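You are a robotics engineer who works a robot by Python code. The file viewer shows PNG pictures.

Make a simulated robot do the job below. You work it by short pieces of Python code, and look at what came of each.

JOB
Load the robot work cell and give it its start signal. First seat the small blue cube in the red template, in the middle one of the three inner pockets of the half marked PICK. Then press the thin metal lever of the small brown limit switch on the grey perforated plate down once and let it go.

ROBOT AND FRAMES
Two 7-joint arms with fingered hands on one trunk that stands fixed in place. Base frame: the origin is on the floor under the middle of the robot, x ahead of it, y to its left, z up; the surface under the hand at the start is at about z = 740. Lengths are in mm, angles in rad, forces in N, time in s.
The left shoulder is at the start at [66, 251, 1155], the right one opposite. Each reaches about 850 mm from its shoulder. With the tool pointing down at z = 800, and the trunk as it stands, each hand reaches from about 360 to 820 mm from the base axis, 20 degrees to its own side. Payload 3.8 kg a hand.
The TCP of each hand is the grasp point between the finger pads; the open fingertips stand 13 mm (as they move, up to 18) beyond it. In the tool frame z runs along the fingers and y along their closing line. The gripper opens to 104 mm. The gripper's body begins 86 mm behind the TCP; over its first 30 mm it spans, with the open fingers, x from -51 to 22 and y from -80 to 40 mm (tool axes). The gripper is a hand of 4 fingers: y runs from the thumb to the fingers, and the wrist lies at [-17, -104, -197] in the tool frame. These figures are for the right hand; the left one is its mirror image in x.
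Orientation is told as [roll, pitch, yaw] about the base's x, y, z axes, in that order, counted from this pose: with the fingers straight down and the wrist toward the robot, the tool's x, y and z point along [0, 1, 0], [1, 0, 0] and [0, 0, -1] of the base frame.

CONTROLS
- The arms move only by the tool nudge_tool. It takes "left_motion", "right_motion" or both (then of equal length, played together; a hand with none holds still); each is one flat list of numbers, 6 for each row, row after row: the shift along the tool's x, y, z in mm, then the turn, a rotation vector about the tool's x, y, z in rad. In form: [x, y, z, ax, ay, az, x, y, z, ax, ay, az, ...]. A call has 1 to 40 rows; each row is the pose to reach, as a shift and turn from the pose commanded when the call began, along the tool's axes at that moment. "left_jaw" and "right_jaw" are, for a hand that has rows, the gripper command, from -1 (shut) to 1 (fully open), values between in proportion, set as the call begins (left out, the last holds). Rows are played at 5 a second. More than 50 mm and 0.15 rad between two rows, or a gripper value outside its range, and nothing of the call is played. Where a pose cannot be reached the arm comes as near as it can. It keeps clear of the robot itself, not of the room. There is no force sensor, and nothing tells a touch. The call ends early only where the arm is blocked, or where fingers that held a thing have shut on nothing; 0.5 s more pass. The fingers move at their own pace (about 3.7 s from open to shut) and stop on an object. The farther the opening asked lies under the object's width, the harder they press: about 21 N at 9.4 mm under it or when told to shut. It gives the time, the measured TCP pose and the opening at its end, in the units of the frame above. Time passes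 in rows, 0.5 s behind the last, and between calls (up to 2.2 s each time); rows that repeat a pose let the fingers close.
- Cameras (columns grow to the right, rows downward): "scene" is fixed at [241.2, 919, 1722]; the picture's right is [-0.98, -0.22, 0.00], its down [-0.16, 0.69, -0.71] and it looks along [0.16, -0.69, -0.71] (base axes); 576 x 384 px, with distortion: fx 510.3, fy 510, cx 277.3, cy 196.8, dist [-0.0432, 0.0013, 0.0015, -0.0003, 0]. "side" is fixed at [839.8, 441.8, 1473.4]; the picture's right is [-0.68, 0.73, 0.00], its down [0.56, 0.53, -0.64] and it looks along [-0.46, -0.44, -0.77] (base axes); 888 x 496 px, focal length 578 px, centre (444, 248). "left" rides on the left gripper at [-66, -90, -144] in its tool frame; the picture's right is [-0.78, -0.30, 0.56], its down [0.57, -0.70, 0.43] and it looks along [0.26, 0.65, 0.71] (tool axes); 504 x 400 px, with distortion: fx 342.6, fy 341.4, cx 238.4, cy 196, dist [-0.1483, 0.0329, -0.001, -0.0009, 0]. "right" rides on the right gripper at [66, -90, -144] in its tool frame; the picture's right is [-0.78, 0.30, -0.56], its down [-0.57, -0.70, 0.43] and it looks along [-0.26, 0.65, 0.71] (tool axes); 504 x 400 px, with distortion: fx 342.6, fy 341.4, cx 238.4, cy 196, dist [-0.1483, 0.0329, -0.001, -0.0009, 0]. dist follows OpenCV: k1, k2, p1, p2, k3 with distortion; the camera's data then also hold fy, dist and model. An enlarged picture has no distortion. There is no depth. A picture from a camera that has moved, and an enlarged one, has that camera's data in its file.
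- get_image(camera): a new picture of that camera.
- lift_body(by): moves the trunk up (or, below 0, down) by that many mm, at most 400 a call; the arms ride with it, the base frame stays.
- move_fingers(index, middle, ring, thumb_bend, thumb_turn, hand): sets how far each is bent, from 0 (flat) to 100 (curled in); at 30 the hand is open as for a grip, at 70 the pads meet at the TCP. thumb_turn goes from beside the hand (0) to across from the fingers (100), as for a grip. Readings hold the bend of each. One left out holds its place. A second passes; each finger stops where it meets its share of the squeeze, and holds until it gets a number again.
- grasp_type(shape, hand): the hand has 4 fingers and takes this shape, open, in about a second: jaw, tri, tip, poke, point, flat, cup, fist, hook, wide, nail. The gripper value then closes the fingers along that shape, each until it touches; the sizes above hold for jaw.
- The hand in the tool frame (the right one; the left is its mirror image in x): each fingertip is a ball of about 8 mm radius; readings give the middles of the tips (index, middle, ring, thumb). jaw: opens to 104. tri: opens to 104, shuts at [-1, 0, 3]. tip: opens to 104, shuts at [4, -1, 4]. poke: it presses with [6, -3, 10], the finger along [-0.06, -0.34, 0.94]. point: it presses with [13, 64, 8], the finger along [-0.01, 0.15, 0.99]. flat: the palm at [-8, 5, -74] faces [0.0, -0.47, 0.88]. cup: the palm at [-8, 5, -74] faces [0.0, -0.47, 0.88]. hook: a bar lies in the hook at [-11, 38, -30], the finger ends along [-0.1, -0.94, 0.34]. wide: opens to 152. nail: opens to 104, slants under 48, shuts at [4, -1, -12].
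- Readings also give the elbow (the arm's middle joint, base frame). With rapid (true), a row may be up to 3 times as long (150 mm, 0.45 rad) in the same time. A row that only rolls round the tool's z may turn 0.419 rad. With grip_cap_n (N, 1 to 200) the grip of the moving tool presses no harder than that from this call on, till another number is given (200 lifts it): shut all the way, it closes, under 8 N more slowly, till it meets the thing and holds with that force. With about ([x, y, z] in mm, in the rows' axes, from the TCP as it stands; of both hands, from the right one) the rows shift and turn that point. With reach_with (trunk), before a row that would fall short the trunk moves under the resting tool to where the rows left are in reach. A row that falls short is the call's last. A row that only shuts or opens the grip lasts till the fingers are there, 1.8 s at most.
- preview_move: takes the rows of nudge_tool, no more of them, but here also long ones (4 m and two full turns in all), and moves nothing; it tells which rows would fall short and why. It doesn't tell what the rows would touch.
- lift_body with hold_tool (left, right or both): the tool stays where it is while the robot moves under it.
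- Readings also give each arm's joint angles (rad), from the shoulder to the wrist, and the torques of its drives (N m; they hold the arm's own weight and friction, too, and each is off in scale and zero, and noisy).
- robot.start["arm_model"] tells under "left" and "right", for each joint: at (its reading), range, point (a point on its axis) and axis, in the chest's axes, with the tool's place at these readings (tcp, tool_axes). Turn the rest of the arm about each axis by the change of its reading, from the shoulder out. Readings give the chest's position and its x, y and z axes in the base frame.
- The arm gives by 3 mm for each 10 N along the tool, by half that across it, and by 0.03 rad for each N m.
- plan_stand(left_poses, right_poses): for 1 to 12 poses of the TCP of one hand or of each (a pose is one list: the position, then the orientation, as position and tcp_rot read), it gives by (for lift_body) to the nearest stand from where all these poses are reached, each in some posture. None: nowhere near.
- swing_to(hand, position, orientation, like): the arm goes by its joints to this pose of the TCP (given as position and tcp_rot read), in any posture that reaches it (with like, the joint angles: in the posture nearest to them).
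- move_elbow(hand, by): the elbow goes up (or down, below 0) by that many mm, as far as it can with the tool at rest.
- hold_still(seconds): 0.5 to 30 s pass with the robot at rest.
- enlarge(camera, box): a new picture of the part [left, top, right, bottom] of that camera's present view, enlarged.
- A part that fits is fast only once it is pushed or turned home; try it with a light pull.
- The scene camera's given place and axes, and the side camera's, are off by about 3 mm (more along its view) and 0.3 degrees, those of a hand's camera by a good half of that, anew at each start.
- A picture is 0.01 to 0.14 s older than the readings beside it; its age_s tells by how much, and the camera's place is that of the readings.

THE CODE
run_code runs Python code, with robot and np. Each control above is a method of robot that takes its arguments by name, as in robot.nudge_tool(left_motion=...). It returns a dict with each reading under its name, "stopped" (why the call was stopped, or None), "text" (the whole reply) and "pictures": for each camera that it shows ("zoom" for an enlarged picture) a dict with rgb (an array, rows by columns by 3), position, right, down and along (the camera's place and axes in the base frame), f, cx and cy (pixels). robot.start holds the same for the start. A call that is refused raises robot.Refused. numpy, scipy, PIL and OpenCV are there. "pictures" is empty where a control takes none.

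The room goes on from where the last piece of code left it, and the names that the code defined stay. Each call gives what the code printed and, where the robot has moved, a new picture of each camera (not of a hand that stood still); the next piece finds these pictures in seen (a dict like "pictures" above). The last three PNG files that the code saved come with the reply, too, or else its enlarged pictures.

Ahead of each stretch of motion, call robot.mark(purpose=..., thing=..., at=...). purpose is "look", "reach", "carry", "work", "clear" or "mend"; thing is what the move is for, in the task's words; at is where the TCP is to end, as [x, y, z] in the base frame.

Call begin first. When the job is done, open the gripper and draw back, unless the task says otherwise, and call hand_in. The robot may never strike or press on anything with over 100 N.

Request:
begin()

```text
The code runs in /workdir/runs/start0.
time_s: 0.0
left_position: [389.4, 354.4, 987.5]
left_tcp_rot: [0.002, 0.001, 0.001]
left_grip_width: 103.9
left_shape: jaw
left_bend: [30.0, 30.0, 30.0, 30.0, 98.0]
left_fingertips: [[-11.0, 58.9, 2.6], [11.1, 59.1, 3.7], [34.6, 60.7, 0.4], [0.0, -59.3, 0.9]]
left_joint angles: [0.216, 1.045, 0.314, 2.517, 1.07, -1.758, 0.672]
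left_joint torques: [6.5, 9.09, 4.58, 1.41, -0.4, 0.63, 0.19]
left_elbow: [110.2, 533.3, 1000.8]
right_position: [593.4, -62.7, 994.5]
right_tcp_rot: [-0.001, 0.003, 0.001]
right_grip_width: 103.7
right_shape: jaw
right_bend: [30.0, 30.0, 30.0, 30.0, 98.0]
right_fingertips: [[12.1, 59.0, 3.1], [-10.6, 60.0, 3.3], [-35.5, 58.9, -0.3], [0.3, -60.1, 1.2]]
right_joint angles: [1.084, 0.047, -0.593, 1.702, 0.225, -1.93, 0.641]
right_joint torques: [20.86, -0.08, 1.41, 6.28, -0.23, 0.79, 0.22]
right_elbow: [344.4, -250.1, 989.6]
trunk travel left (down, up): [-307.0, 449.0]
chest position: [51.1, 2.3, 1155.9]
chest axes: [[0.9919, -0.0004, -0.1267], [0.0002, 1.0, -0.0012], [0.1267, 0.0012, 0.9919]]
at 0 s; pictures: scene, right, left, side
```

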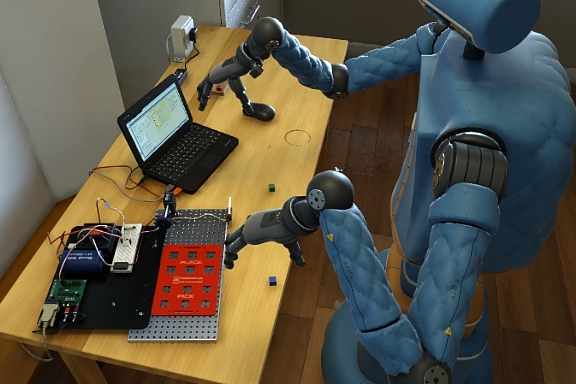

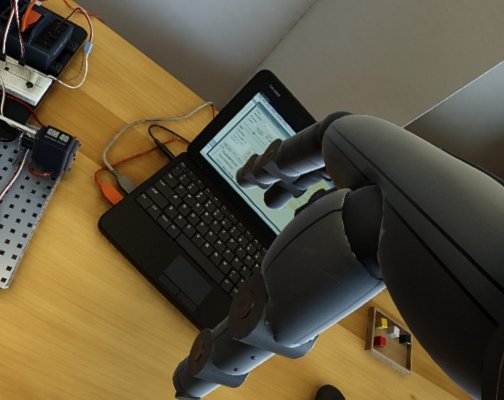

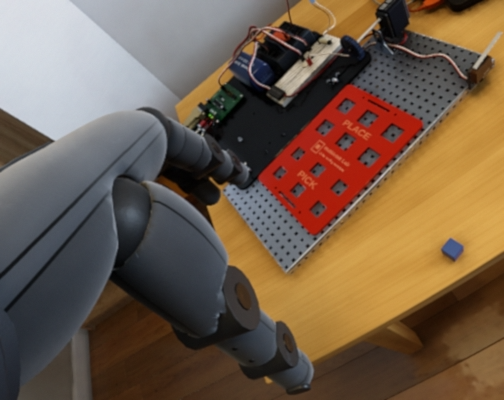

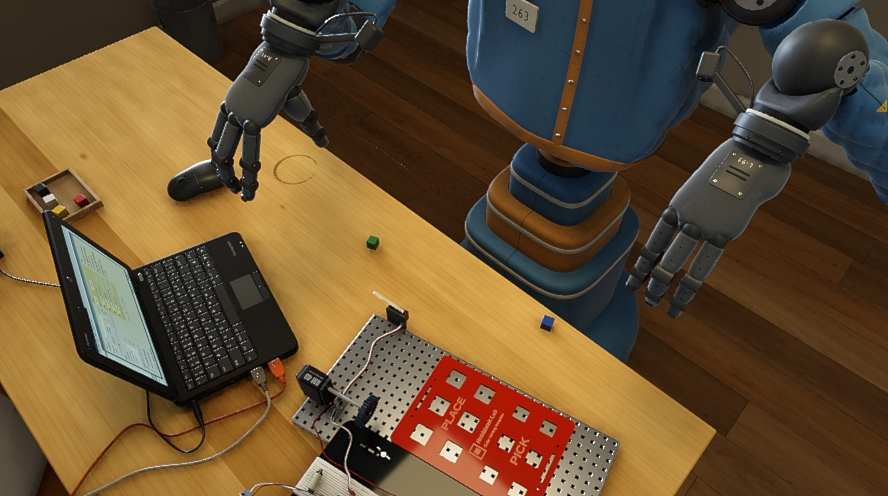

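```python
from PIL import Image
import json
print(robot.start.keys())
print(robot.start['arm_model'])
def save(p,name):
    Image.fromarray(np.asarray(p['rgb']).astype(np.uint8)).save(name)
Z={}
def zoom(cam,box,name):
    r=robot.enlarge(camera=cam,box=box)
    p=r['pictures']['zoom']; Z[name]=p; save(p,name+'.png')
    print(name,{k:(v if k!='rgb' else v.shape) for k,v in p.items()})
    return p
zoom('side',[380,340,620,496],'s_tpl')
zoom('scene',[140,230,240,330],'c_tpl')
zoom('left',[250,70,440,250],'l_tpl')
```

```text
dict_keys(['stopped', 'text', 'time_s', 'left_position', 'left_tcp_rot', 'left_grip_width', 'left_shape', 'left_bend', 'left_fingertips', 'left_joint angles', 'left_joint torques', 'left_elbow', 'right_position', 'right_tcp_rot', 'right_grip_width', 'right_shape', 'right_bend', 'right_fingertips', 'right_joint angles', 'right_joint torques', 'right_elbow', 'trunk travel left (down, up)', 'chest position', 'chest axes', 'pictures', 'arm_model'])
{'left': {'at': [0.21712, 1.04615, 0.31381, 2.51711, 1.07058, -1.75755, 0.67178], 'range': [[-1.15192, 2.96706], [-0.40143, 2.56563], [-2.56563, 2.56563], [0.03491, 2.51327], [-2.86234, 2.86234], [-2.00713, 2.00713], [-3.00197, 3.00197]], 'point': [[16.1, 180.3, 0.7], [16.1, 249.3, 0.8], [26.7, 333.0, -46.3], [77.1, 533.1, -142.5], [139.8, 493.4, -75.9], [224.7, 369.5, 59.6], [263.2, 369.5, 20.3]], 'axis': [[0.0002, -1.0, -0.0012], [0.9758, -0.0001, 0.2186], [-0.1093, -0.8661, 0.4877], [0.4813, -0.4755, -0.7364], [-0.4197, 0.6125, -0.6698], [-0.4445, -0.7821, -0.4367], [-0.6997, -0.0013, 0.7144]], 'slides': [False, False, False, False, False, False, False], 'tcp': [353.6, 353.0, -121.9], 'tool_axes': [[-0.0002, 1.0, 0.0016], [0.9917, 0.0, 0.1289], [0.1289, 0.0016, -0.9917]]}, 'right': {'at': [1.08333, 0.04677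, -0.59324, 1.70222, 0.22445, -1.93033, 0.64106], 'range': [[-1.15192, 2.96706], [-0.40143, 2.56563], [-2.56563, 2.56563], [0.03491, 2.51327], [-2.86234, 2.86234], [-2.00713, 2.00713], [-3.00197, 3.00197]], 'point': [[16.1, -183.0, 0.3], [16.2, -252.0, 0.2], [101.7, -256.5, -44.7], [313.3, -250.4, -128.3], [368.4, -196.4, -65.2], [427.0, -83.3, 92.1], [465.5, -83.2, 52.8]], 'axis': [[0.0002, -1.0, -0.0012], [-0.4655, 0.001, -0.885], [0.8841, -0.0461, -0.4651], [0.226, -0.8288, 0.5118], [0.2898, 0.5589, 0.777], [0.4273, -0.802, 0.4174], [0.6997, 0.001, -0.7144]], 'slides': [False, False, False, False, False, False, False], 'tcp': [555.9, -66.2, -89.4], 'tool_axes': [[-0.0001, 1.0, 0.0013], [0.9917, -0.0001, 0.1288], [0.1288, 0.0013, -0.9917]]}}
s_tpl {'position': array([ 839.8,  441.8, 1473.4]), 'right': array([-0.6849,  0.7287,  0.    ]), 'down': array([ 0.5619,  0.5281, -0.6367]), 'along': array([-0.464 , -0.436 , -0.7711]), 'f': 1836.4, 'cx': 265.9, 'cy': -292.5, 'age_s': 0.042, 'rgb': (496, 888, 3)}
c_tpl {'position': array([ 241.2,  919. , 1722. ]), 'right': array([-0.9755, -0.2201,  0.    ]), 'down': array([-0.156 ,  0.6916, -0.7053]), 'along': array([ 0.1552, -0.688 , -0.7089]), 'f': 1948.0, 'cx': 622.4, 'cy': -127.0, 'age_s': 0.033, 'rgb': (384, 576, 3)}
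l_tpl {'position': array([ 298.7,  291.2, 1132.6]), 'right': array([-0.2965, -0.776 , -0.5567]), 'down': array([-0.7008,  0.5728, -0.4251]), 'along': array([ 0.6487,  0.2642, -0.7137]), 'f': 698.9, 'cx': 18.0, 'cy': 277.8, 'age_s': 0.046, 'rgb': (396, 504, 3)}
at 0 s; pictures: s_tpl.png, c_tpl.png, l_tpl.png
```

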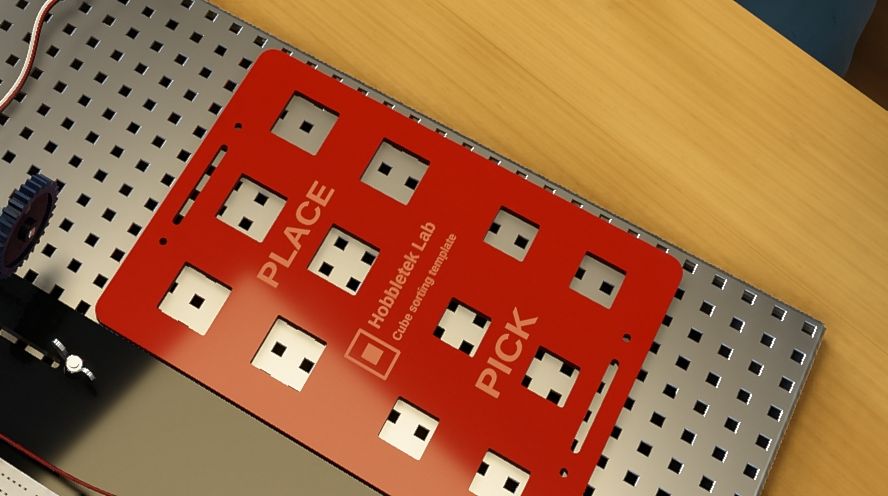

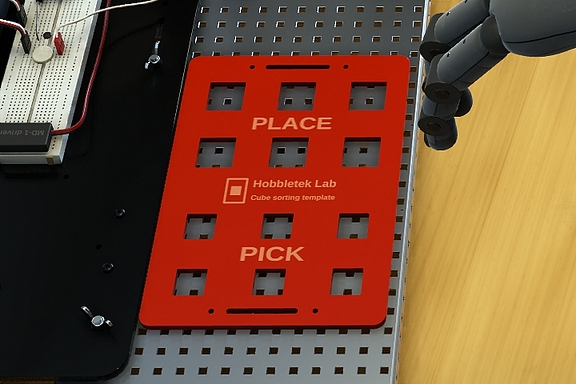

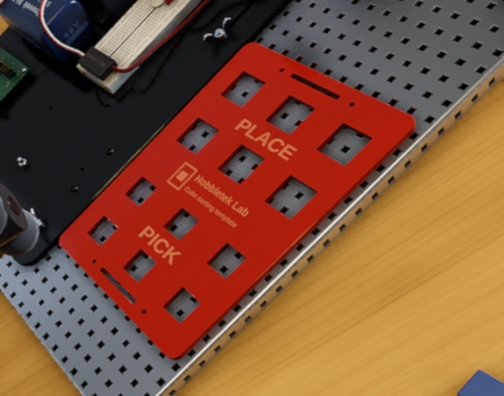

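```python
zoom('side',[520,303,580,343],'s_cube')
zoom('scene',[250,265,298,297],'c_cube')
zoom('left',[420,222,490,278],'l_cube')
```

```text
s_cube {'position': array([ 839.8,  441.8, 1473.4]), 'right': array([-0.6849,  0.7287,  0.    ]), 'down': array([ 0.5619,  0.5281, -0.6367]), 'along': array([-0.464 , -0.436 , -0.7711]), 'f': 7162.0, 'cx': -870.4, 'cy': -682.0, 'age_s': 0.042, 'rgb': (496, 888, 3)}
c_cube {'position': array([ 241.2,  919. , 1722. ]), 'right': array([-0.9755, -0.2201,  0.    ]), 'down': array([-0.156 ,  0.6916, -0.7053]), 'along': array([ 0.1552, -0.688 , -0.7089]), 'f': 6099.4, 'cx': 327.4, 'cy': -815.3, 'age_s': 0.033, 'rgb': (384, 576, 3)}
l_cube {'position': array([ 298.7,  291.2, 1132.6]), 'right': array([-0.2965, -0.776 , -0.5567]), 'down': array([-0.7008,  0.5728, -0.4251]), 'along': array([ 0.6487,  0.2642, -0.7137]), 'f': 1978.0, 'cx': -1097.9, 'cy': -144.1, 'age_s': 0.046, 'rgb': (396, 504, 3)}
at 0 s; pictures: s_cube.png, c_cube.png, l_cube.png
```

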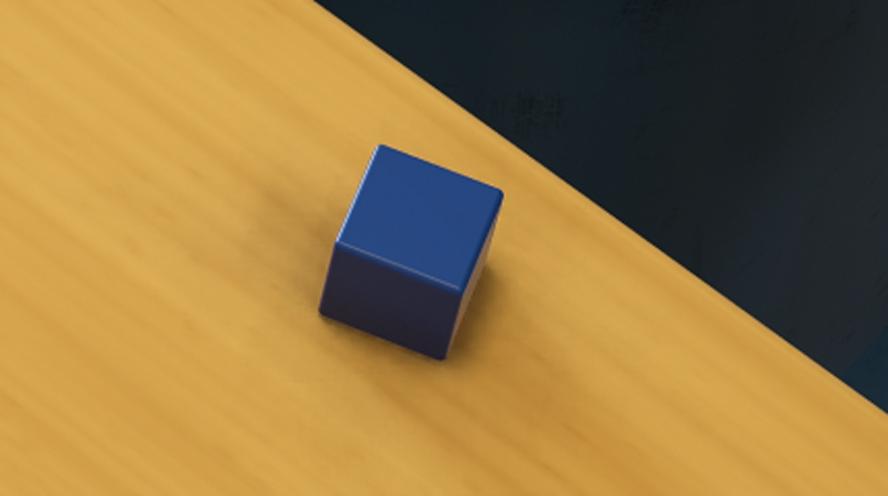

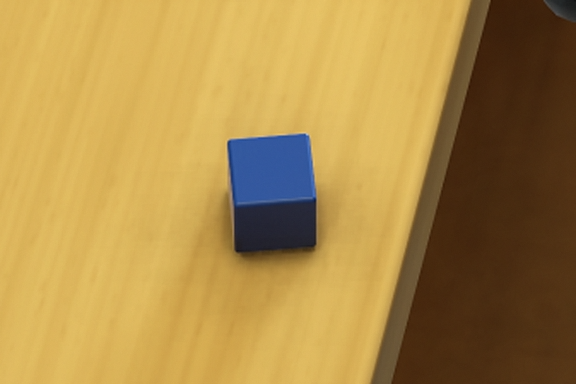

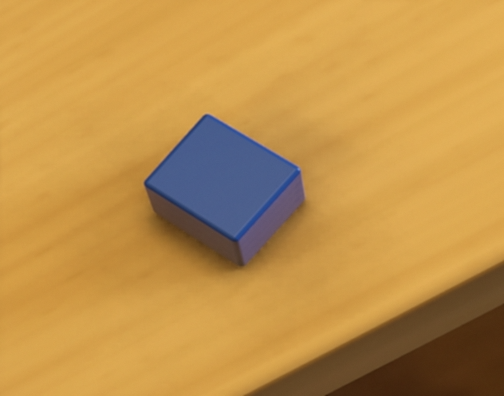

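```python
zoom('side',[470,420,546,466],'s_poc')
zoom('scene',[163,273,211,305],'c_poc')
zoom('left',[283,143,353,199],'l_poc')
```

```text
s_poc {'position': array([ 839.8,  441.8, 1473.4]), 'right': array([-0.6849,  0.7287,  0.    ]), 'down': array([ 0.5619,  0.5281, -0.6367]), 'along': array([-0.464 , -0.436 , -0.7711]), 'f': 6227.8, 'cx': -246.1, 'cy': -1854.6, 'age_s': 0.042, 'rgb': (496, 888, 3)}
c_poc {'position': array([ 241.2,  919. , 1722. ]), 'right': array([-0.9755, -0.2201,  0.    ]), 'down': array([-0.156 ,  0.6916, -0.7053]), 'along': array([ 0.1552, -0.688 , -0.7089]), 'f': 6066.9, 'cx': 1364.3, 'cy': -907.0, 'age_s': 0.033, 'rgb': (384, 576, 3)}
l_poc {'position': array([ 298.7,  291.2, 1132.6]), 'right': array([-0.2965, -0.776 , -0.5567]), 'down': array([-0.7008,  0.5728, -0.4251]), 'along': array([ 0.6487,  0.2642, -0.7137]), 'f': 2361.7, 'cx': -305.5, 'cy': 373.8, 'age_s': 0.046, 'rgb': (396, 504, 3)}
at 0 s; pictures: s_poc.png, c_poc.png, l_poc.png
```

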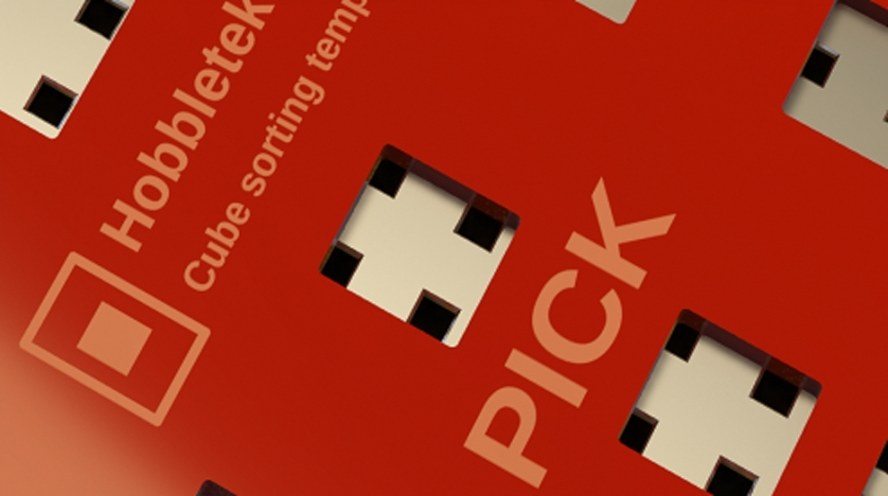

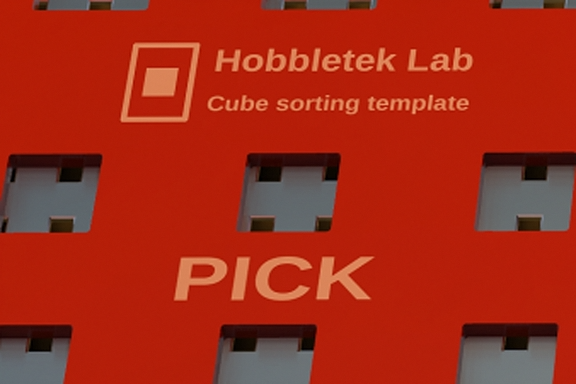

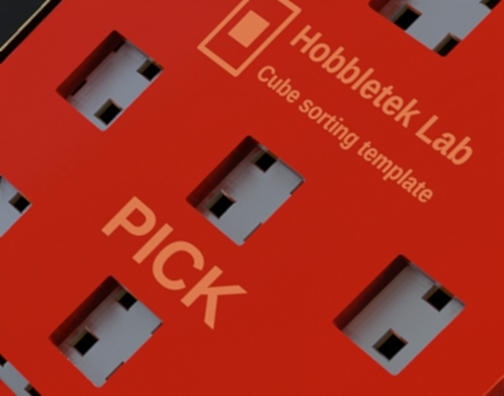

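```python
zoom('side',[350,280,440,340],'s_sw')
zoom('scene',[200,190,260,230],'c_sw')
zoom('left',[434,25,504,95],'l_sw')
```

```text
s_sw {'position': array([ 839.8,  441.8, 1473.4]), 'right': array([-0.6849,  0.7287,  0.    ]), 'down': array([ 0.5619,  0.5281, -0.6367]), 'along': array([-0.464 , -0.436 , -0.7711]), 'f': 4774.7, 'cx': 849.1, 'cy': -264.5, 'age_s': 0.042, 'rgb': (496, 888, 3)}
c_sw {'position': array([ 241.2,  919. , 1722. ]), 'right': array([-0.9755, -0.2201,  0.    ]), 'down': array([-0.156 ,  0.6916, -0.7053]), 'along': array([ 0.1552, -0.688 , -0.7089]), 'f': 4888.2, 'cx': 741.3, 'cy': 65.2, 'age_s': 0.033, 'rgb': (384, 576, 3)}
l_sw {'position': array([ 298.7,  291.2, 1132.6]), 'right': array([-0.2965, -0.776 , -0.5567]), 'down': array([-0.7008,  0.5728, -0.4251]), 'along': array([ 0.6487,  0.2642, -0.7137]), 'f': 1545.3, 'cx': -898.9, 'cy': 882.5, 'age_s': 0.046, 'rgb': (396, 504, 3)}
at 0 s; pictures: s_sw.png, c_sw.png, l_sw.png
```

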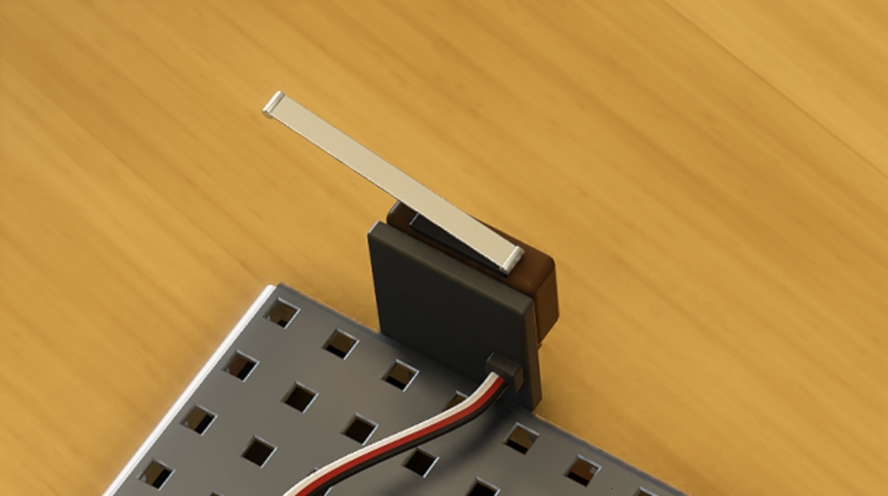

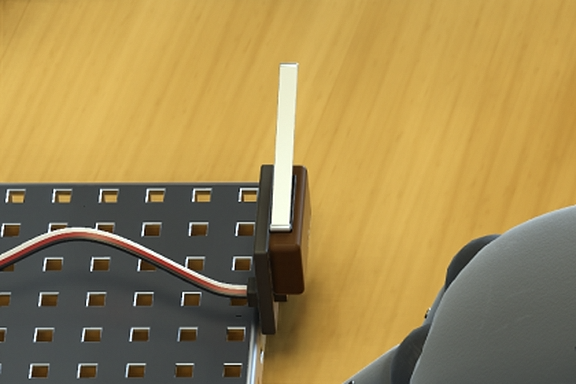

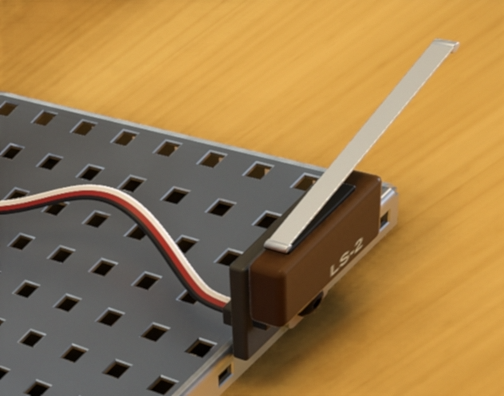

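```python
np.set_printoptions(precision=2,suppress=True,linewidth=160)
def ray(p,uv):
    d=np.array(p['along'])+(uv[0]-p['cx'])/p['f']*np.array(p['right'])+(uv[1]-p['cy'])/p.get('fy',p['f'])*np.array(p['down'])
    return np.array(p['position'],float),d/np.linalg.norm(d)
def onz(p,uv,z):
    o,d=ray(p,uv); return o+d*(z-o[2])/d[2]
def proj(p,X):
    v=np.array(X)-p['position']; 
    return np.stack([p['cx']+p['f']*(v@p['right'])/(v@p['along']),p['cy']+p['f']*(v@p['down'])/(v@p['along'])],-1)
def tri(obs):
    A=np.zeros((3,3));b=np.zeros(3);R=[]
    for n,uv in obs:
        o,d=ray(Z[n],uv);M=np.eye(3)-np.outer(d,d);A+=M;b+=M@o;R.append((o,M))
    X=np.linalg.solve(A,b)
    return X,np.array([np.linalg.norm(M@(X-o)) for o,M in R])
for n,pts in {'s_cube':[(379,143),(505,190),(461,290),(335,242)],'c_cube':[(227,139),(309,133),(317,198),(234,204)],'l_cube':[(206,113),(302,169),(238,240),(144,183)]}.items():
    print(n);print(np.array([onz(Z[n],q,756) for q in pts]))
for n,pts in {'s_poc':[(386,142),(522,216),(456,349),(318,271)],'c_poc':[(247,153),(341,152),(331,231),(235,232)],'l_poc':[(249,133),(305,180),(240,247),(185,199)]}.items():
    print(n);print(np.array([onz(Z[n],q,756) for q in pts]))
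```

```text
s_cube
[[399.09 231.07 756.  ]
 [394.19 245.88 756.  ]
 [408.89 250.33 756.  ]
 [413.7  235.62 756.  ]]
c_cube
[[414.35 239.62 756.  ]
 [399.21 234.75 756.  ]
 [394.33 249.26 756.  ]
 [409.53 254.11 756.  ]]
l_cube
[[418.77 233.88 756.  ]
 [403.81 228.91 756.  ]
 [399.05 243.44 756.  ]
 [413.87 248.58 756.  ]]
s_poc
[[579.85 300.02 756.  ]
 [575.81 317.31 756.  ]
 [593.28 321.57 756.  ]
 [597.19 304.08 756.  ]]
c_poc
[[598.28 307.65 756.  ]
 [580.81 303.47 756.  ]
 [576.62 320.95 756.  ]
 [594.27 325.16 756.  ]]
l_poc
[[604.53 302.3  756.  ]
 [586.88 298.8  756.  ]
 [582.64 316.11 756.  ]
 [600.31 319.82 756.  ]]
at 0 s; pictures: none, as the robot has not moved
```

```python
from scipy.optimize import least_squares
from scipy.spatial.transform import Rotation as Rot
PT={
'cA':[('s_cube',(379,143)),('c_cube',(309,133)),('l_cube',(302,169))],
'cB':[('s_cube',(505,190)),('c_cube',(317,198)),('l_cube',(238,240))],
'cC':[('s_cube',(461,290)),('c_cube',(234,204)),('l_cube',(144,183))],
'cD':[('s_cube',(335,242)),('c_cube',(227,139)),('l_cube',(206,113))],
'cCb':[('s_cube',(445,362)),('c_cube',(235,253)),('l_cube',(154,212))],
'cBb':[('c_cube',(316,247)),('l_cube',(243,267))],
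'pA':[('s_poc',(386,142)),('c_poc',(341,152)),('l_poc',(305,180))],
'pB':[('s_poc',(522,216)),('c_poc',(331,231)),('l_poc',(240,247))],
'pC':[('s_poc',(456,349)),('c_poc',(235,232)),('l_poc',(185,199))],
'pD':[('s_poc',(318,271)),('c_poc',(247,153)),('l_poc',(249,133))],
'levtip':[('s_sw',(273,103)),('c_sw',(289,65)),('l_sw',(446,43))],
'levhinge':[('s_sw',(512,259)),('c_sw',(280,228)),('l_sw',(278,246))],
}
for k,v in PT.items(): print(k,*tri(v))
zoom('side',[560,400,660,470],'s_pl')
zoom('scene',[180,310,240,350],'c_pl')
zoom('left',[255,215,335,280],'l_pl')
```

```text
cA [400.86 231.37 756.22] [1.39 3.21 3.58]
cB [396.02 245.96 756.19] [1.47 3.17 3.74]
cC [410.95 250.88 756.49] [1.52 3.18 3.41]
cD [415.79 236.29 756.61] [1.5  3.31 3.43]
cCb [410.82 251.09 740.62] [1.57 3.15 3.49]
cBb [398.4  243.3  732.44] [2.73 2.73]
pA [581.85 300.94 758.18] [1.21 3.5  3.47]
pB [577.81 318.14 757.85] [1.31 3.56 3.55]
pC [595.34 322.16 757.79] [1.39 3.63 3.8 ]
pD [599.27 304.79 758.1 ] [1.31 3.68 3.8 ]
levtip [562.21  45.33 799.18] [0.75 3.34 2.7 ]
levhinge [551.57  92.2  787.2 ] [0.95 3.49 2.82]
s_pl {'position': array([ 839.8,  441.8, 1473.4]), 'right': array([-0.68,  0.73,  0.  ]), 'down': array([ 0.56,  0.53, -0.64]), 'along': array([-0.46, -0.44, -0.77]), 'f': 4092.6, 'cx': -732.2, 'cy': -1077.0, 'age_s': 0.042, 'rgb': (496, 888, 3)}
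c_pl {'position': array([ 241.2,  919. , 1722. ]), 'right': array([-0.98, -0.22,  0.  ]), 'down': array([-0.16,  0.69, -0.71]), 'along': array([ 0.16, -0.69, -0.71]), 'f': 4843.2, 'cx': 928.7, 'cy': -1076.3, 'age_s': 0.033, 'rgb': (384, 576, 3)}
l_pl {'position': array([ 298.7,  291.2, 1132.6]), 'right': array([-0.3 , -0.78, -0.56]), 'down': array([-0.7 ,  0.57, -0.43]), 'along': array([ 0.65,  0.26, -0.71]), 'f': 2018.9, 'cx': -88.2, 'cy': -112.6, 'age_s': 0.046, 'rgb': (396, 504, 3)}
at 0 s; pictures: s_pl.png, c_pl.png, l_pl.png
```

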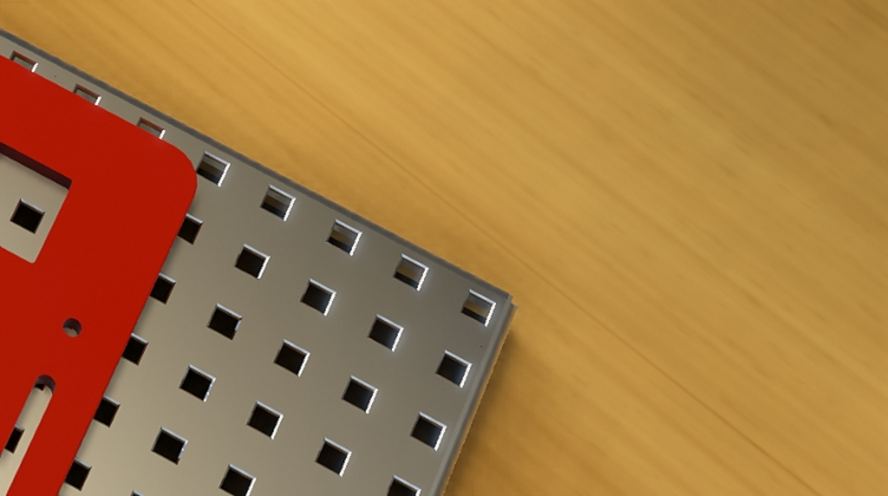

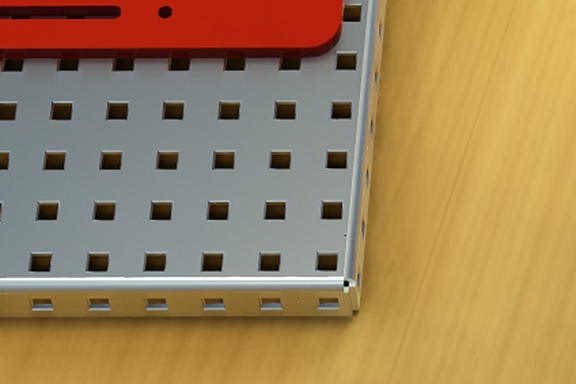

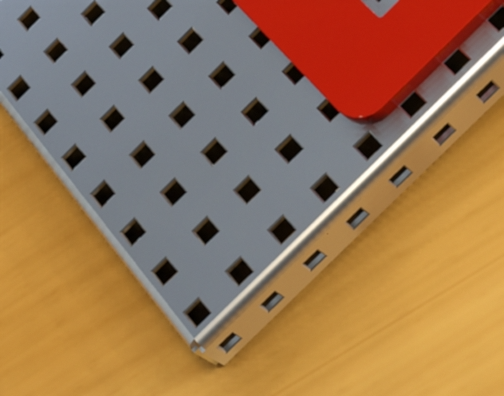

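```python
zoom('right',[0,190,100,300],'r_pl')
zoom('side',[280,300,420,430],'s_pl2')
zoom('scene',[160,195,240,250],'c_pl2')
```

```text
r_pl {'position': array([ 502.4,    2.6, 1137.4]), 'right': array([ 0.3 , -0.77,  0.56]), 'down': array([-0.7 , -0.57, -0.42]), 'along': array([ 0.65, -0.27, -0.71]), 'f': 1122.2, 'cx': 910.8, 'cy': 20.6, 'age_s': 0.024, 'rgb': (396, 504, 3)}
s_pl2 {'position': array([ 839.8,  441.8, 1473.4]), 'right': array([-0.68,  0.73,  0.  ]), 'down': array([ 0.56,  0.53, -0.64]), 'along': array([-0.46, -0.44, -0.77]), 'f': 2203.7, 'cx': 802.6, 'cy': -198.4, 'age_s': 0.042, 'rgb': (496, 888, 3)}
c_pl2 {'position': array([ 241.2,  919. , 1722. ]), 'right': array([-0.98, -0.22,  0.  ]), 'down': array([-0.16,  0.69, -0.71]), 'along': array([ 0.16, -0.69, -0.71]), 'f': 3558.7, 'cx': 827.7, 'cy': 12.5, 'age_s': 0.033, 'rgb': (384, 576, 3)}
at 0 s; pictures: r_pl.png, s_pl2.png, c_pl2.png
```

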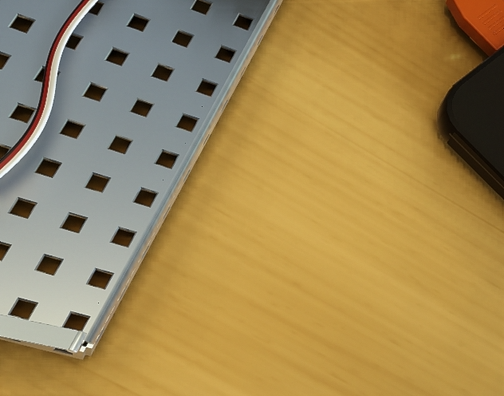

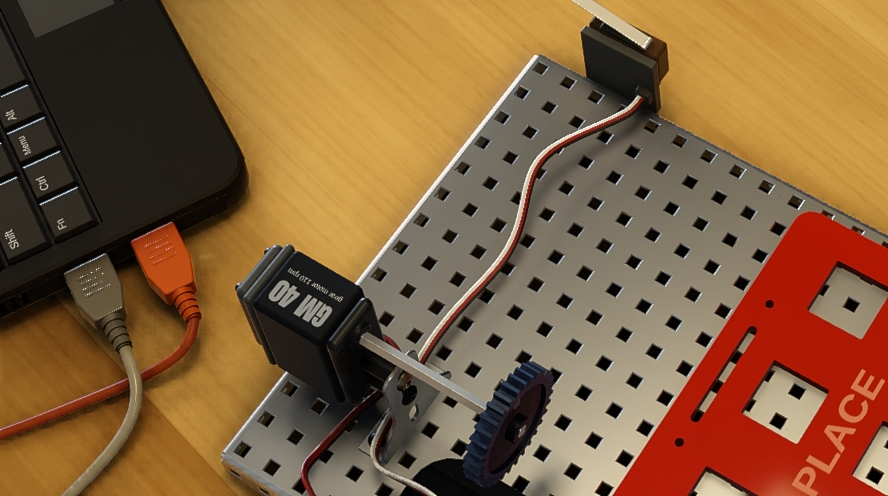

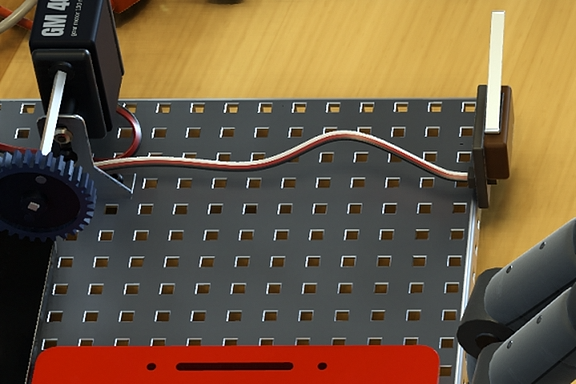

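```python
PT['levtip'].append(('r_pl',(73,343)))
PT.update({
'h10':[('r_pl',(100,279)),('s_sw',(240,366)),('c_sw',(202,195)),('l_sw',(258,171))],
'h30':[('r_pl',(145,197)),('s_sw',(155,474)),('c_sw',(108,196)),('l_sw',(168,148))],
'h50':[('r_pl',(187,122)),('s_pl2',(441,194)),('c_sw',(15,196)),('l_sw',(83,128))],
'h0N':[('s_pl',(478,308)),('c_pl',(327,261)),('l_pl',(198,313))],
'h2N':[('s_pl',(428,431)),('c_pl',(212,261)),('l_pl',(133,231))],
})
def corr(p,x):
    q=dict(p);R=Rot.from_rotvec(x[3:6]).as_matrix()
    q['position']=np.array(p['position'])+x[:3]
    for k in('right','down','along'): q[k]=R@np.array(p[k])
    return q
cams='sclr';keys=list(PT)
def res(x):
    r=[]
    for i,c in enumerate(cams):
        s=1 if c in 'sc' else .55
        r+=list(x[6*i:6*i+3]/(2*s))+list(x[6*i+3:6*i+6]/(np.radians(.2)*s))
    X=x[24:].reshape(-1,3)
    for k,P in zip(keys,X):
        for n,uv in PT[k]:
            i=cams.index(n[0]);r+=list((proj(corr(Z[n],x[6*i:6*i+6]),P)-uv)/1.2)
    D=dict(zip(keys,X))
    for a in('h30','h50','h0N','h2N'): r.append((D[a][2]-D['h10'][2])/.2)
    return np.array(r)
x0=np.r_[np.zeros(24),np.concatenate([tri(PT[k])[0] for k in keys])]
s=least_squares(res,x0,x_scale='jac');print(s.cost)
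CX={c:s.x[6*i:6*i+6] for i,c in enumerate(cams)}
for c in cams: print(c,CX[c][:3],np.degrees(CX[c][3:]))
W=dict(zip(keys,s.x[24:].reshape(-1,3)))
for k in keys: print(k,W[k])
def sq(a,b,c,d):
    u=((d-a)+(c-b))/2;v=((b-a)+(c-d))/2
    print('centre',(a+b+c+d)/4,'size',np.linalg.norm(u),np.linalg.norm(v),'yaw',np.degrees(np.arctan2(u[1],u[0])),np.degrees(np.arctan2(-v[0],v[1])))
sq(*[W['c'+k] for k in 'ABCD']);sq(*[W['p'+k] for k in 'ABCD'])
v=(W['h0N']+W['h2N'])/2-W['h10'];print(np.linalg.norm(v)/12.7,np.degrees(np.arctan2(-v[0],v[1])))
```

```text
618.1886570691726
s [ 5.77 -7.46 -1.12] [0.91 0.06 0.02]
c [-10.23  -3.94   1.62] [ 0.39 -0.48  0.23]
l [ 2.05  2.85 -2.05] [ 0.52  0.91 -0.47]
r [-0.7  0.6  1.9] [ 0.36 -0.1   0.32]
cA [400.89 233.34 746.86]
cB [396.04 248.22 747.28]
cC [411.1  253.04 747.65]
cD [415.96 238.21 747.36]
cCb [410.86 253.46 731.61]
cBb [395.9  248.69 731.93]
pA [583.52 302.99 749.01]
pB [579.37 320.38 749.06]
pC [596.99 324.5  749.  ]
pD [601.02 306.93 748.94]
levtip [564.16  44.43 787.37]
levhinge [553.35  90.7  774.17]
h10 [591.    60.19 747.25]
h30 [615.74  65.79 747.52]
h50 [640.74  71.66 747.42]
h0N [494.04 415.06 746.83]
h2N [519.07 420.62 746.87]
centre [406.   243.2  747.29] size 15.8273787149224 15.632210063922688 yaw 17.82492850131382 18.105686443503597
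centre [590.23 313.7  749.01] size 18.013852810078664 17.953982885396996 yaw 12.92312213018693 13.147690298498322
28.93607953808098 13.285295670723805
at 0 s; pictures: none, as the robot has not moved
```

```python
for k in ['h10','h30','h50','h0N','h2N']:
    print(k,[(n,onz(Z[n],uv,754)[:2]) for n,uv in PT[k]])
print([(n,onz(Z[n],uv,799)[:2]) for n,uv in PT['levtip']])
```

```text
h10 [('r_pl', array([588.24,  53.59])), ('s_sw', array([585.39,  55.49])), ('c_sw', array([585.34,  60.46])), ('l_sw', array([602.22,  56.08]))]
h30 [('r_pl', array([613.03,  59.52])), ('s_sw', array([610.2 ,  61.04])), ('c_sw', array([610.18,  66.44])), ('l_sw', array([627.06,  61.41]))]
h50 [('r_pl', array([637.91,  65.27])), ('s_pl2', array([635.19,  66.4 ])), ('c_sw', array([634.86,  72.01])), ('l_sw', array([652.02,  67.29]))]
h0N [('s_pl', array([492.43, 411.32])), ('c_pl', array([491.13, 415.86])), ('l_pl', array([495.65, 409.19]))]
h2N [('s_pl', array([517.11, 416.88])), ('c_pl', array([515.95, 421.46])), ('l_pl', array([520.82, 414.86]))]
[('s_sw', array([561.76,  44.39])), ('c_sw', array([560.82,  49.66])), ('l_sw', array([564.74,  42.07])), ('r_pl', array([563.15,  42.44]))]
at 0 s; pictures: none, as the robot has not moved
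```

```python
PT['h10'][3]=('l_sw',(305,183));PT['h10']=PT['h10'][:3]
PT['h30'][3]=('l_sw',(212,160));PT['h50'][3]=('l_sw',(125,138))
x0=np.r_[np.zeros(24),np.concatenate([tri(PT[k])[0] for k in keys])]
s=least_squares(res,x0,x_scale='jac');print(s.cost)
CX={c:s.x[6*i:6*i+6] for i,c in enumerate(cams)}
for c in cams: print(c,CX[c][:3],np.degrees(CX[c][3:]))
W=dict(zip(keys,s.x[24:].reshape(-1,3)))
for k in keys: print(k,W[k])
sq(*[W['c'+k] for k in 'ABCD']);sq(*[W['p'+k] for k in 'ABCD'])
v=(W['h0N']+W['h2N'])/2-W['h10'];print(np.linalg.norm(v)/12.7,np.degrees(np.arctan2(-v[0],v[1])))
R0=np.array([[0,1,0],[1,0,0],[0,0,-1.]]).T
def Rof(rpy): return Rot.from_euler('xyz',rpy).as_matrix()@R0
def rows_to(p0,R_0,poses):
    out=[]
    for p,R in poses:
        out+=list(R_0.T@(np.array(p)-p0))+list(Rot.from_matrix(R_0.T@R).as_rotvec())
    return [float(a) for a in out]
p0=np.array(robot.start['left_position']);Rc=Rof(robot.start['left_tcp_rot'])
print(robot.preview_move(left_motion=rows_to(p0,Rc,[([404,245,810],Rof([0,0,.314])),([404,245,755],Rof([0,0,.314])),([500,280,810],Rof([0,0,.27])),([590,316,770],Rof([0,0,.23])),([590,316,840],Rof([0,0,.23])),([560,55,840],Rof([0,0,0])),([560,55,795],Rof([0,0,0]))]))['text'])
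```

```text
16.458196709380374
s [ 0.96 -0.35  1.44] [ 0.02 -0.16  0.09]
c [ 1.4  -2.15 -0.06] [-0.07 -0.14 -0.11]
l [-1.26  0.89 -0.02] [0.03 0.07 0.02]
r [ 0.55 -0.13 -0.4 ] [0.01 0.03 0.02]
cA [402.07 230.05 755.69]
cB [397.21 244.77 755.81]
cC [412.15 249.59 756.14]
cD [417.   234.92 756.14]
cCb [412.01 249.83 740.26]
cBb [397.38 244.84 740.  ]
pA [583.42 299.74 757.92]
pB [579.31 316.98 757.72]
pC [596.81 321.12 757.76]
pD [600.79 303.69 757.95]
levtip [564.03  42.45 797.26]
levhinge [553.4   89.63 785.48]
h10 [588.47  53.88 752.93]
h30 [613.33  59.69 752.96]
h50 [638.28  65.24 752.96]
h0N [494.56 410.62 752.83]
h2N [519.45 416.22 752.95]
centre [407.11 239.83 755.94] size 15.70080059764331 15.474883294857808 yaw 17.971916068575027 18.278081305881514
centre [590.08 310.38 757.84] size 17.90303973455236 17.8045025928068 yaw 13.070720793356426 13.13904663699043
29.028215249312414 12.766260819351194
left hand would fall short: row 1, 2 (row 1: joint 4 at its end (1 is at the shoulder); short by 204.0 mm and 0.297 rad; another posture of the arm reaches the last pose; with reach_with the robot looks for a place from which the rows are in reach)
left fingertips at the last pose, as now bent (base frame): [[617.0, 42.0, 794.0], [618.0, 65.0, 793.0], [618.0, 89.0, 797.0], [498.0, 55.0, 796.0]]
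at 0 s; pictures: scene, side
```

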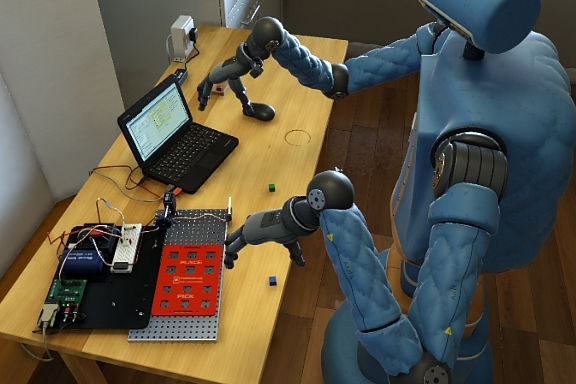

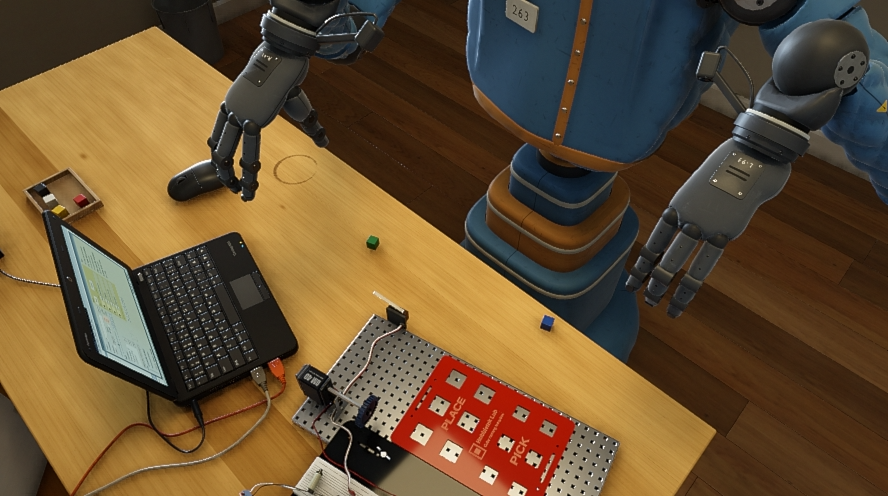

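```python
from scipy.spatial.transform import Slerp
from math import comb
def bez(P,t):
    n=len(P)-1;return sum(comb(n,i)*t**i*(1-t)**(n-i)*np.array(P[i],float) for i in range(n+1))
def path(P,Ra,Rb,n):
    sl=Slerp([0,1],Rot.from_matrix([Ra,Rb]));out=[]
    for i in range(1,n+1):
        u=i/n;t=u*u*(3-2*u)
        out.append((bez(P,t),sl(t).as_matrix()))
    return out
cube=np.array([407.1,239.8,748.]);Rg=Rof([0,0,np.radians(18.1)])
pin=np.array([-4,-1,4.])
pre=np.array([407.1,239.8,790])-Rg@pin
pp=path([p0,[450,320,900],pre],Rc,Rg,10)
print(pre)
print(robot.preview_move(left_motion=rows_to(p0,Rc,pp+[(pre-[0,0,38],Rg)]+path([pre-[0,0,38],pre+[0,0,20],[590,314,830],[590,314,785]],Rg,Rof([0,0,.228]),10)))['text'])
```

```text
[406.81 243.91 794.  ]
every row is in reach
left fingertips at the last pose, as now bent (base frame): [[649.0, 315.0, 784.0], [644.0, 338.0, 783.0], [639.0, 361.0, 787.0], [530.0, 300.0, 786.0]]
at 0 s; pictures: scene, side
```

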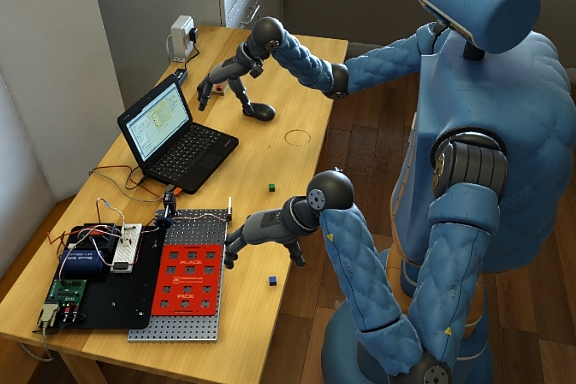

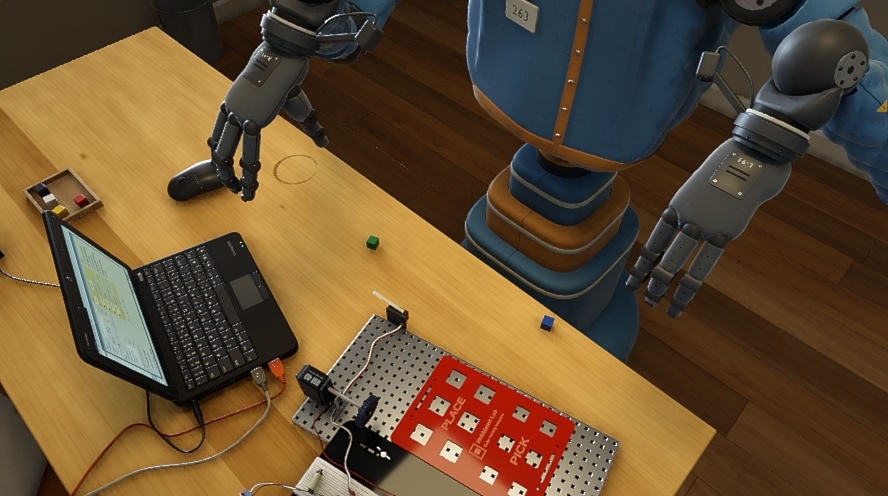

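```python
cur=[p0.copy(),Rc.copy()]
def show(r):
    for k in('stopped','time_s','left_position','left_tcp_rot','left_grip_width','left_bend','left_fingertips','left_joint angles','left_joint torques','chest position'): print(k,r.get(k))
def go(poses,**kw):
    r=robot.nudge_tool(left_motion=rows_to(cur[0],cur[1],poses),**kw)
    cur[0]=np.array(poses[-1][0],float);cur[1]=poses[-1][1];show(r);return r
robot.mark(purpose='reach',thing='small blue cube',at=[float(a) for a in pre])
r=robot.grasp_type(shape='tip',hand='left');show(r)
r=go(pp,left_jaw=-0.33)
```

```text
stopped None
time_s 0.9
left_position [389.1, 354.6, 987.5]
left_tcp_rot [0.0, 0.001, 0.001]
left_grip_width 98.2
left_bend [32.0, 90.0, 92.0, 30.0, 98.0]
left_fingertips [[-12.3, 58.8, 3.4], [10.8, -4.8, -41.2], [30.6, -7.6, -48.9], [0.0, -59.3, 0.9]]
left_joint angles [0.216, 1.045, 0.316, 2.517, 1.073, -1.758, 0.672]
left_joint torques [6.59, 9.68, 4.44, 1.35, -0.36, 0.66, 0.16]
chest position [51.1, 2.3, 1155.9]
stopped None
time_s 4.0
left_position [407.3, 243.7, 797.7]
left_tcp_rot [-0.002, 0.001, 0.311]
left_grip_width 34.2
left_bend [57.0, 93.0, 95.0, 57.0, 100.0]
left_fingertips [[-9.1, 24.2, 3.6], [11.2, -4.3, -45.5], [30.3, -7.8, -53.6], [-0.1, -25.8, 3.5]]
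left_joint angles [0.232, 0.709, -0.571, 2.395, 0.087, -1.705, 1.101]
left_joint torques [6.83, 4.49, 3.74, 5.2, -0.58, 0.32, 0.18]
chest position [50.4, 0.8, 1156.1]
at 4 s; pictures: scene, left, side
```

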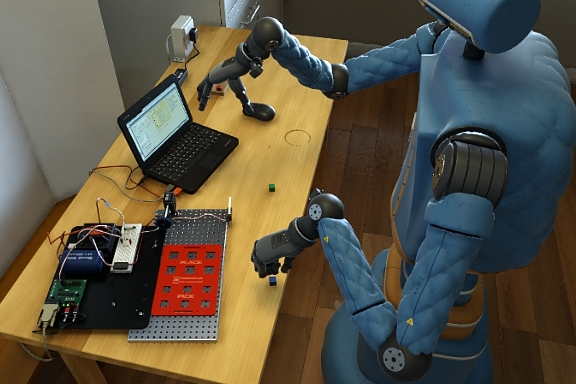

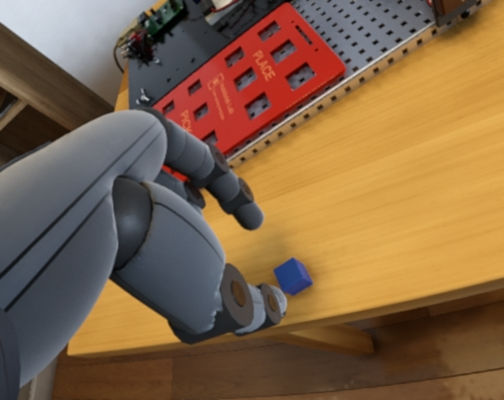

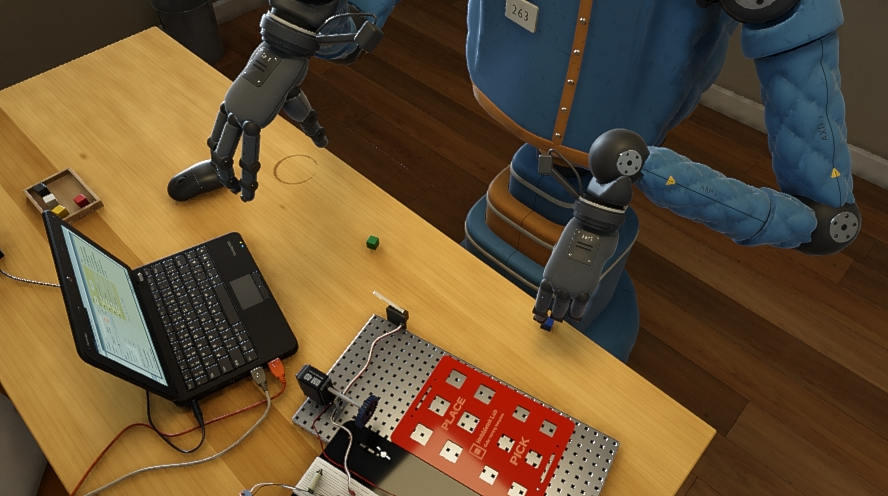

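```python
r=robot.get_image(camera='left');print(r['text'])
zoom('left',[200,180,360,340],'l_cube2')
zoom('scene',[240,245,315,295],'c_cube2')
zoom('side',[505,280,605,345],'s_cube2')
```

```text
taken
l_cube2 {'position': array([340.7, 155.9, 942. ]), 'right': array([-0.04, -0.83, -0.56]), 'down': array([-0.84,  0.33, -0.42]), 'along': array([ 0.54,  0.45, -0.71]), 'f': 805.7, 'cx': 148.1, 'cy': 38.3, 'age_s': 0.036, 'rgb': (396, 504, 3)}
c_cube2 {'position': array([ 241.2,  919. , 1722. ]), 'right': array([-0.98, -0.22,  0.  ]), 'down': array([-0.16,  0.69, -0.71]), 'along': array([ 0.16, -0.69, -0.71]), 'f': 3906.1, 'cx': 286.6, 'cy': -369.0, 'age_s': 0.023, 'rgb': (384, 576, 3)}
s_cube2 {'position': array([ 839.8,  441.8, 1473.4]), 'right': array([-0.68,  0.73,  0.  ]), 'down': array([ 0.56,  0.53, -0.64]), 'along': array([-0.46, -0.44, -0.77]), 'f': 4407.4, 'cx': -403.0, 'cy': -244.2, 'age_s': 0.032, 'rgb': (496, 888, 3)}
at 4 s; pictures: l_cube2.png, c_cube2.png, s_cube2.png
```

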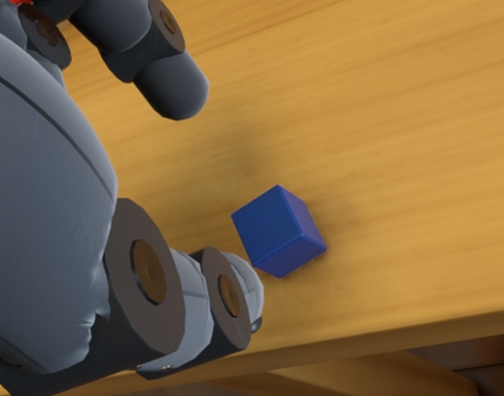

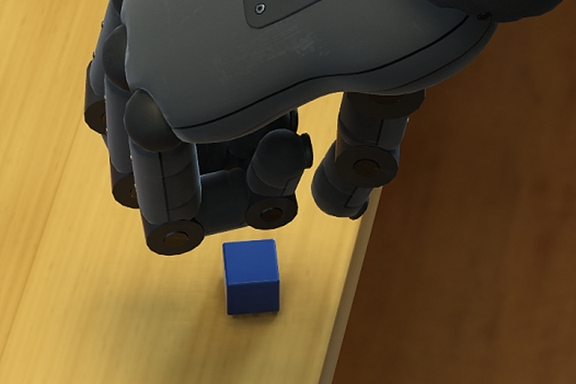

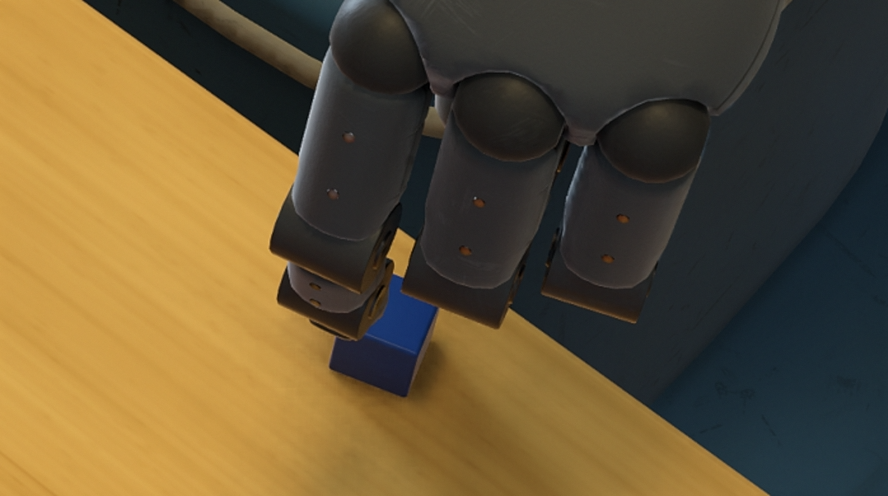

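```python
def corr(p,x):
    q=dict(p);C=np.array([p['right'],p['down'],p['along']]).T
    q['position']=np.array(p['position'])+C@x[:3]
    C2=C@Rot.from_rotvec(x[3:6]).as_matrix()
    q['right'],q['down'],q['along']=C2.T
    return q
zoom('left',[262,245,332,305],'l_cube3')
zoom('left',[215,180,285,240],'l_tip3')
zoom('left',[150,40,310,170],'l_tpl3')
```

```text
l_cube3 {'position': array([340.7, 155.9, 942. ]), 'right': array([-0.04, -0.83, -0.56]), 'down': array([-0.84,  0.33, -0.42]), 'along': array([ 0.54,  0.45, -0.71]), 'f': 2144.7, 'cx': -123.9, 'cy': -309.4, 'age_s': 0.036, 'rgb': (396, 504, 3)}
l_tip3 {'position': array([340.7, 155.9, 942. ]), 'right': array([-0.04, -0.83, -0.56]), 'down': array([-0.84,  0.33, -0.42]), 'along': array([ 0.54,  0.45, -0.71]), 'f': 2238.9, 'cx': 175.3, 'cy': 105.4, 'age_s': 0.036, 'rgb': (396, 504, 3)}
l_tpl3 {'position': array([340.7, 155.9, 942. ]), 'right': array([-0.04, -0.83, -0.56]), 'down': array([-0.84,  0.33, -0.42]), 'along': array([ 0.54,  0.45, -0.71]), 'f': 989.9, 'cx': 277.2, 'cy': 470.8, 'age_s': 0.036, 'rgb': (396, 504, 3)}
at 4 s; pictures: l_cube3.png, l_tip3.png, l_tpl3.png
```

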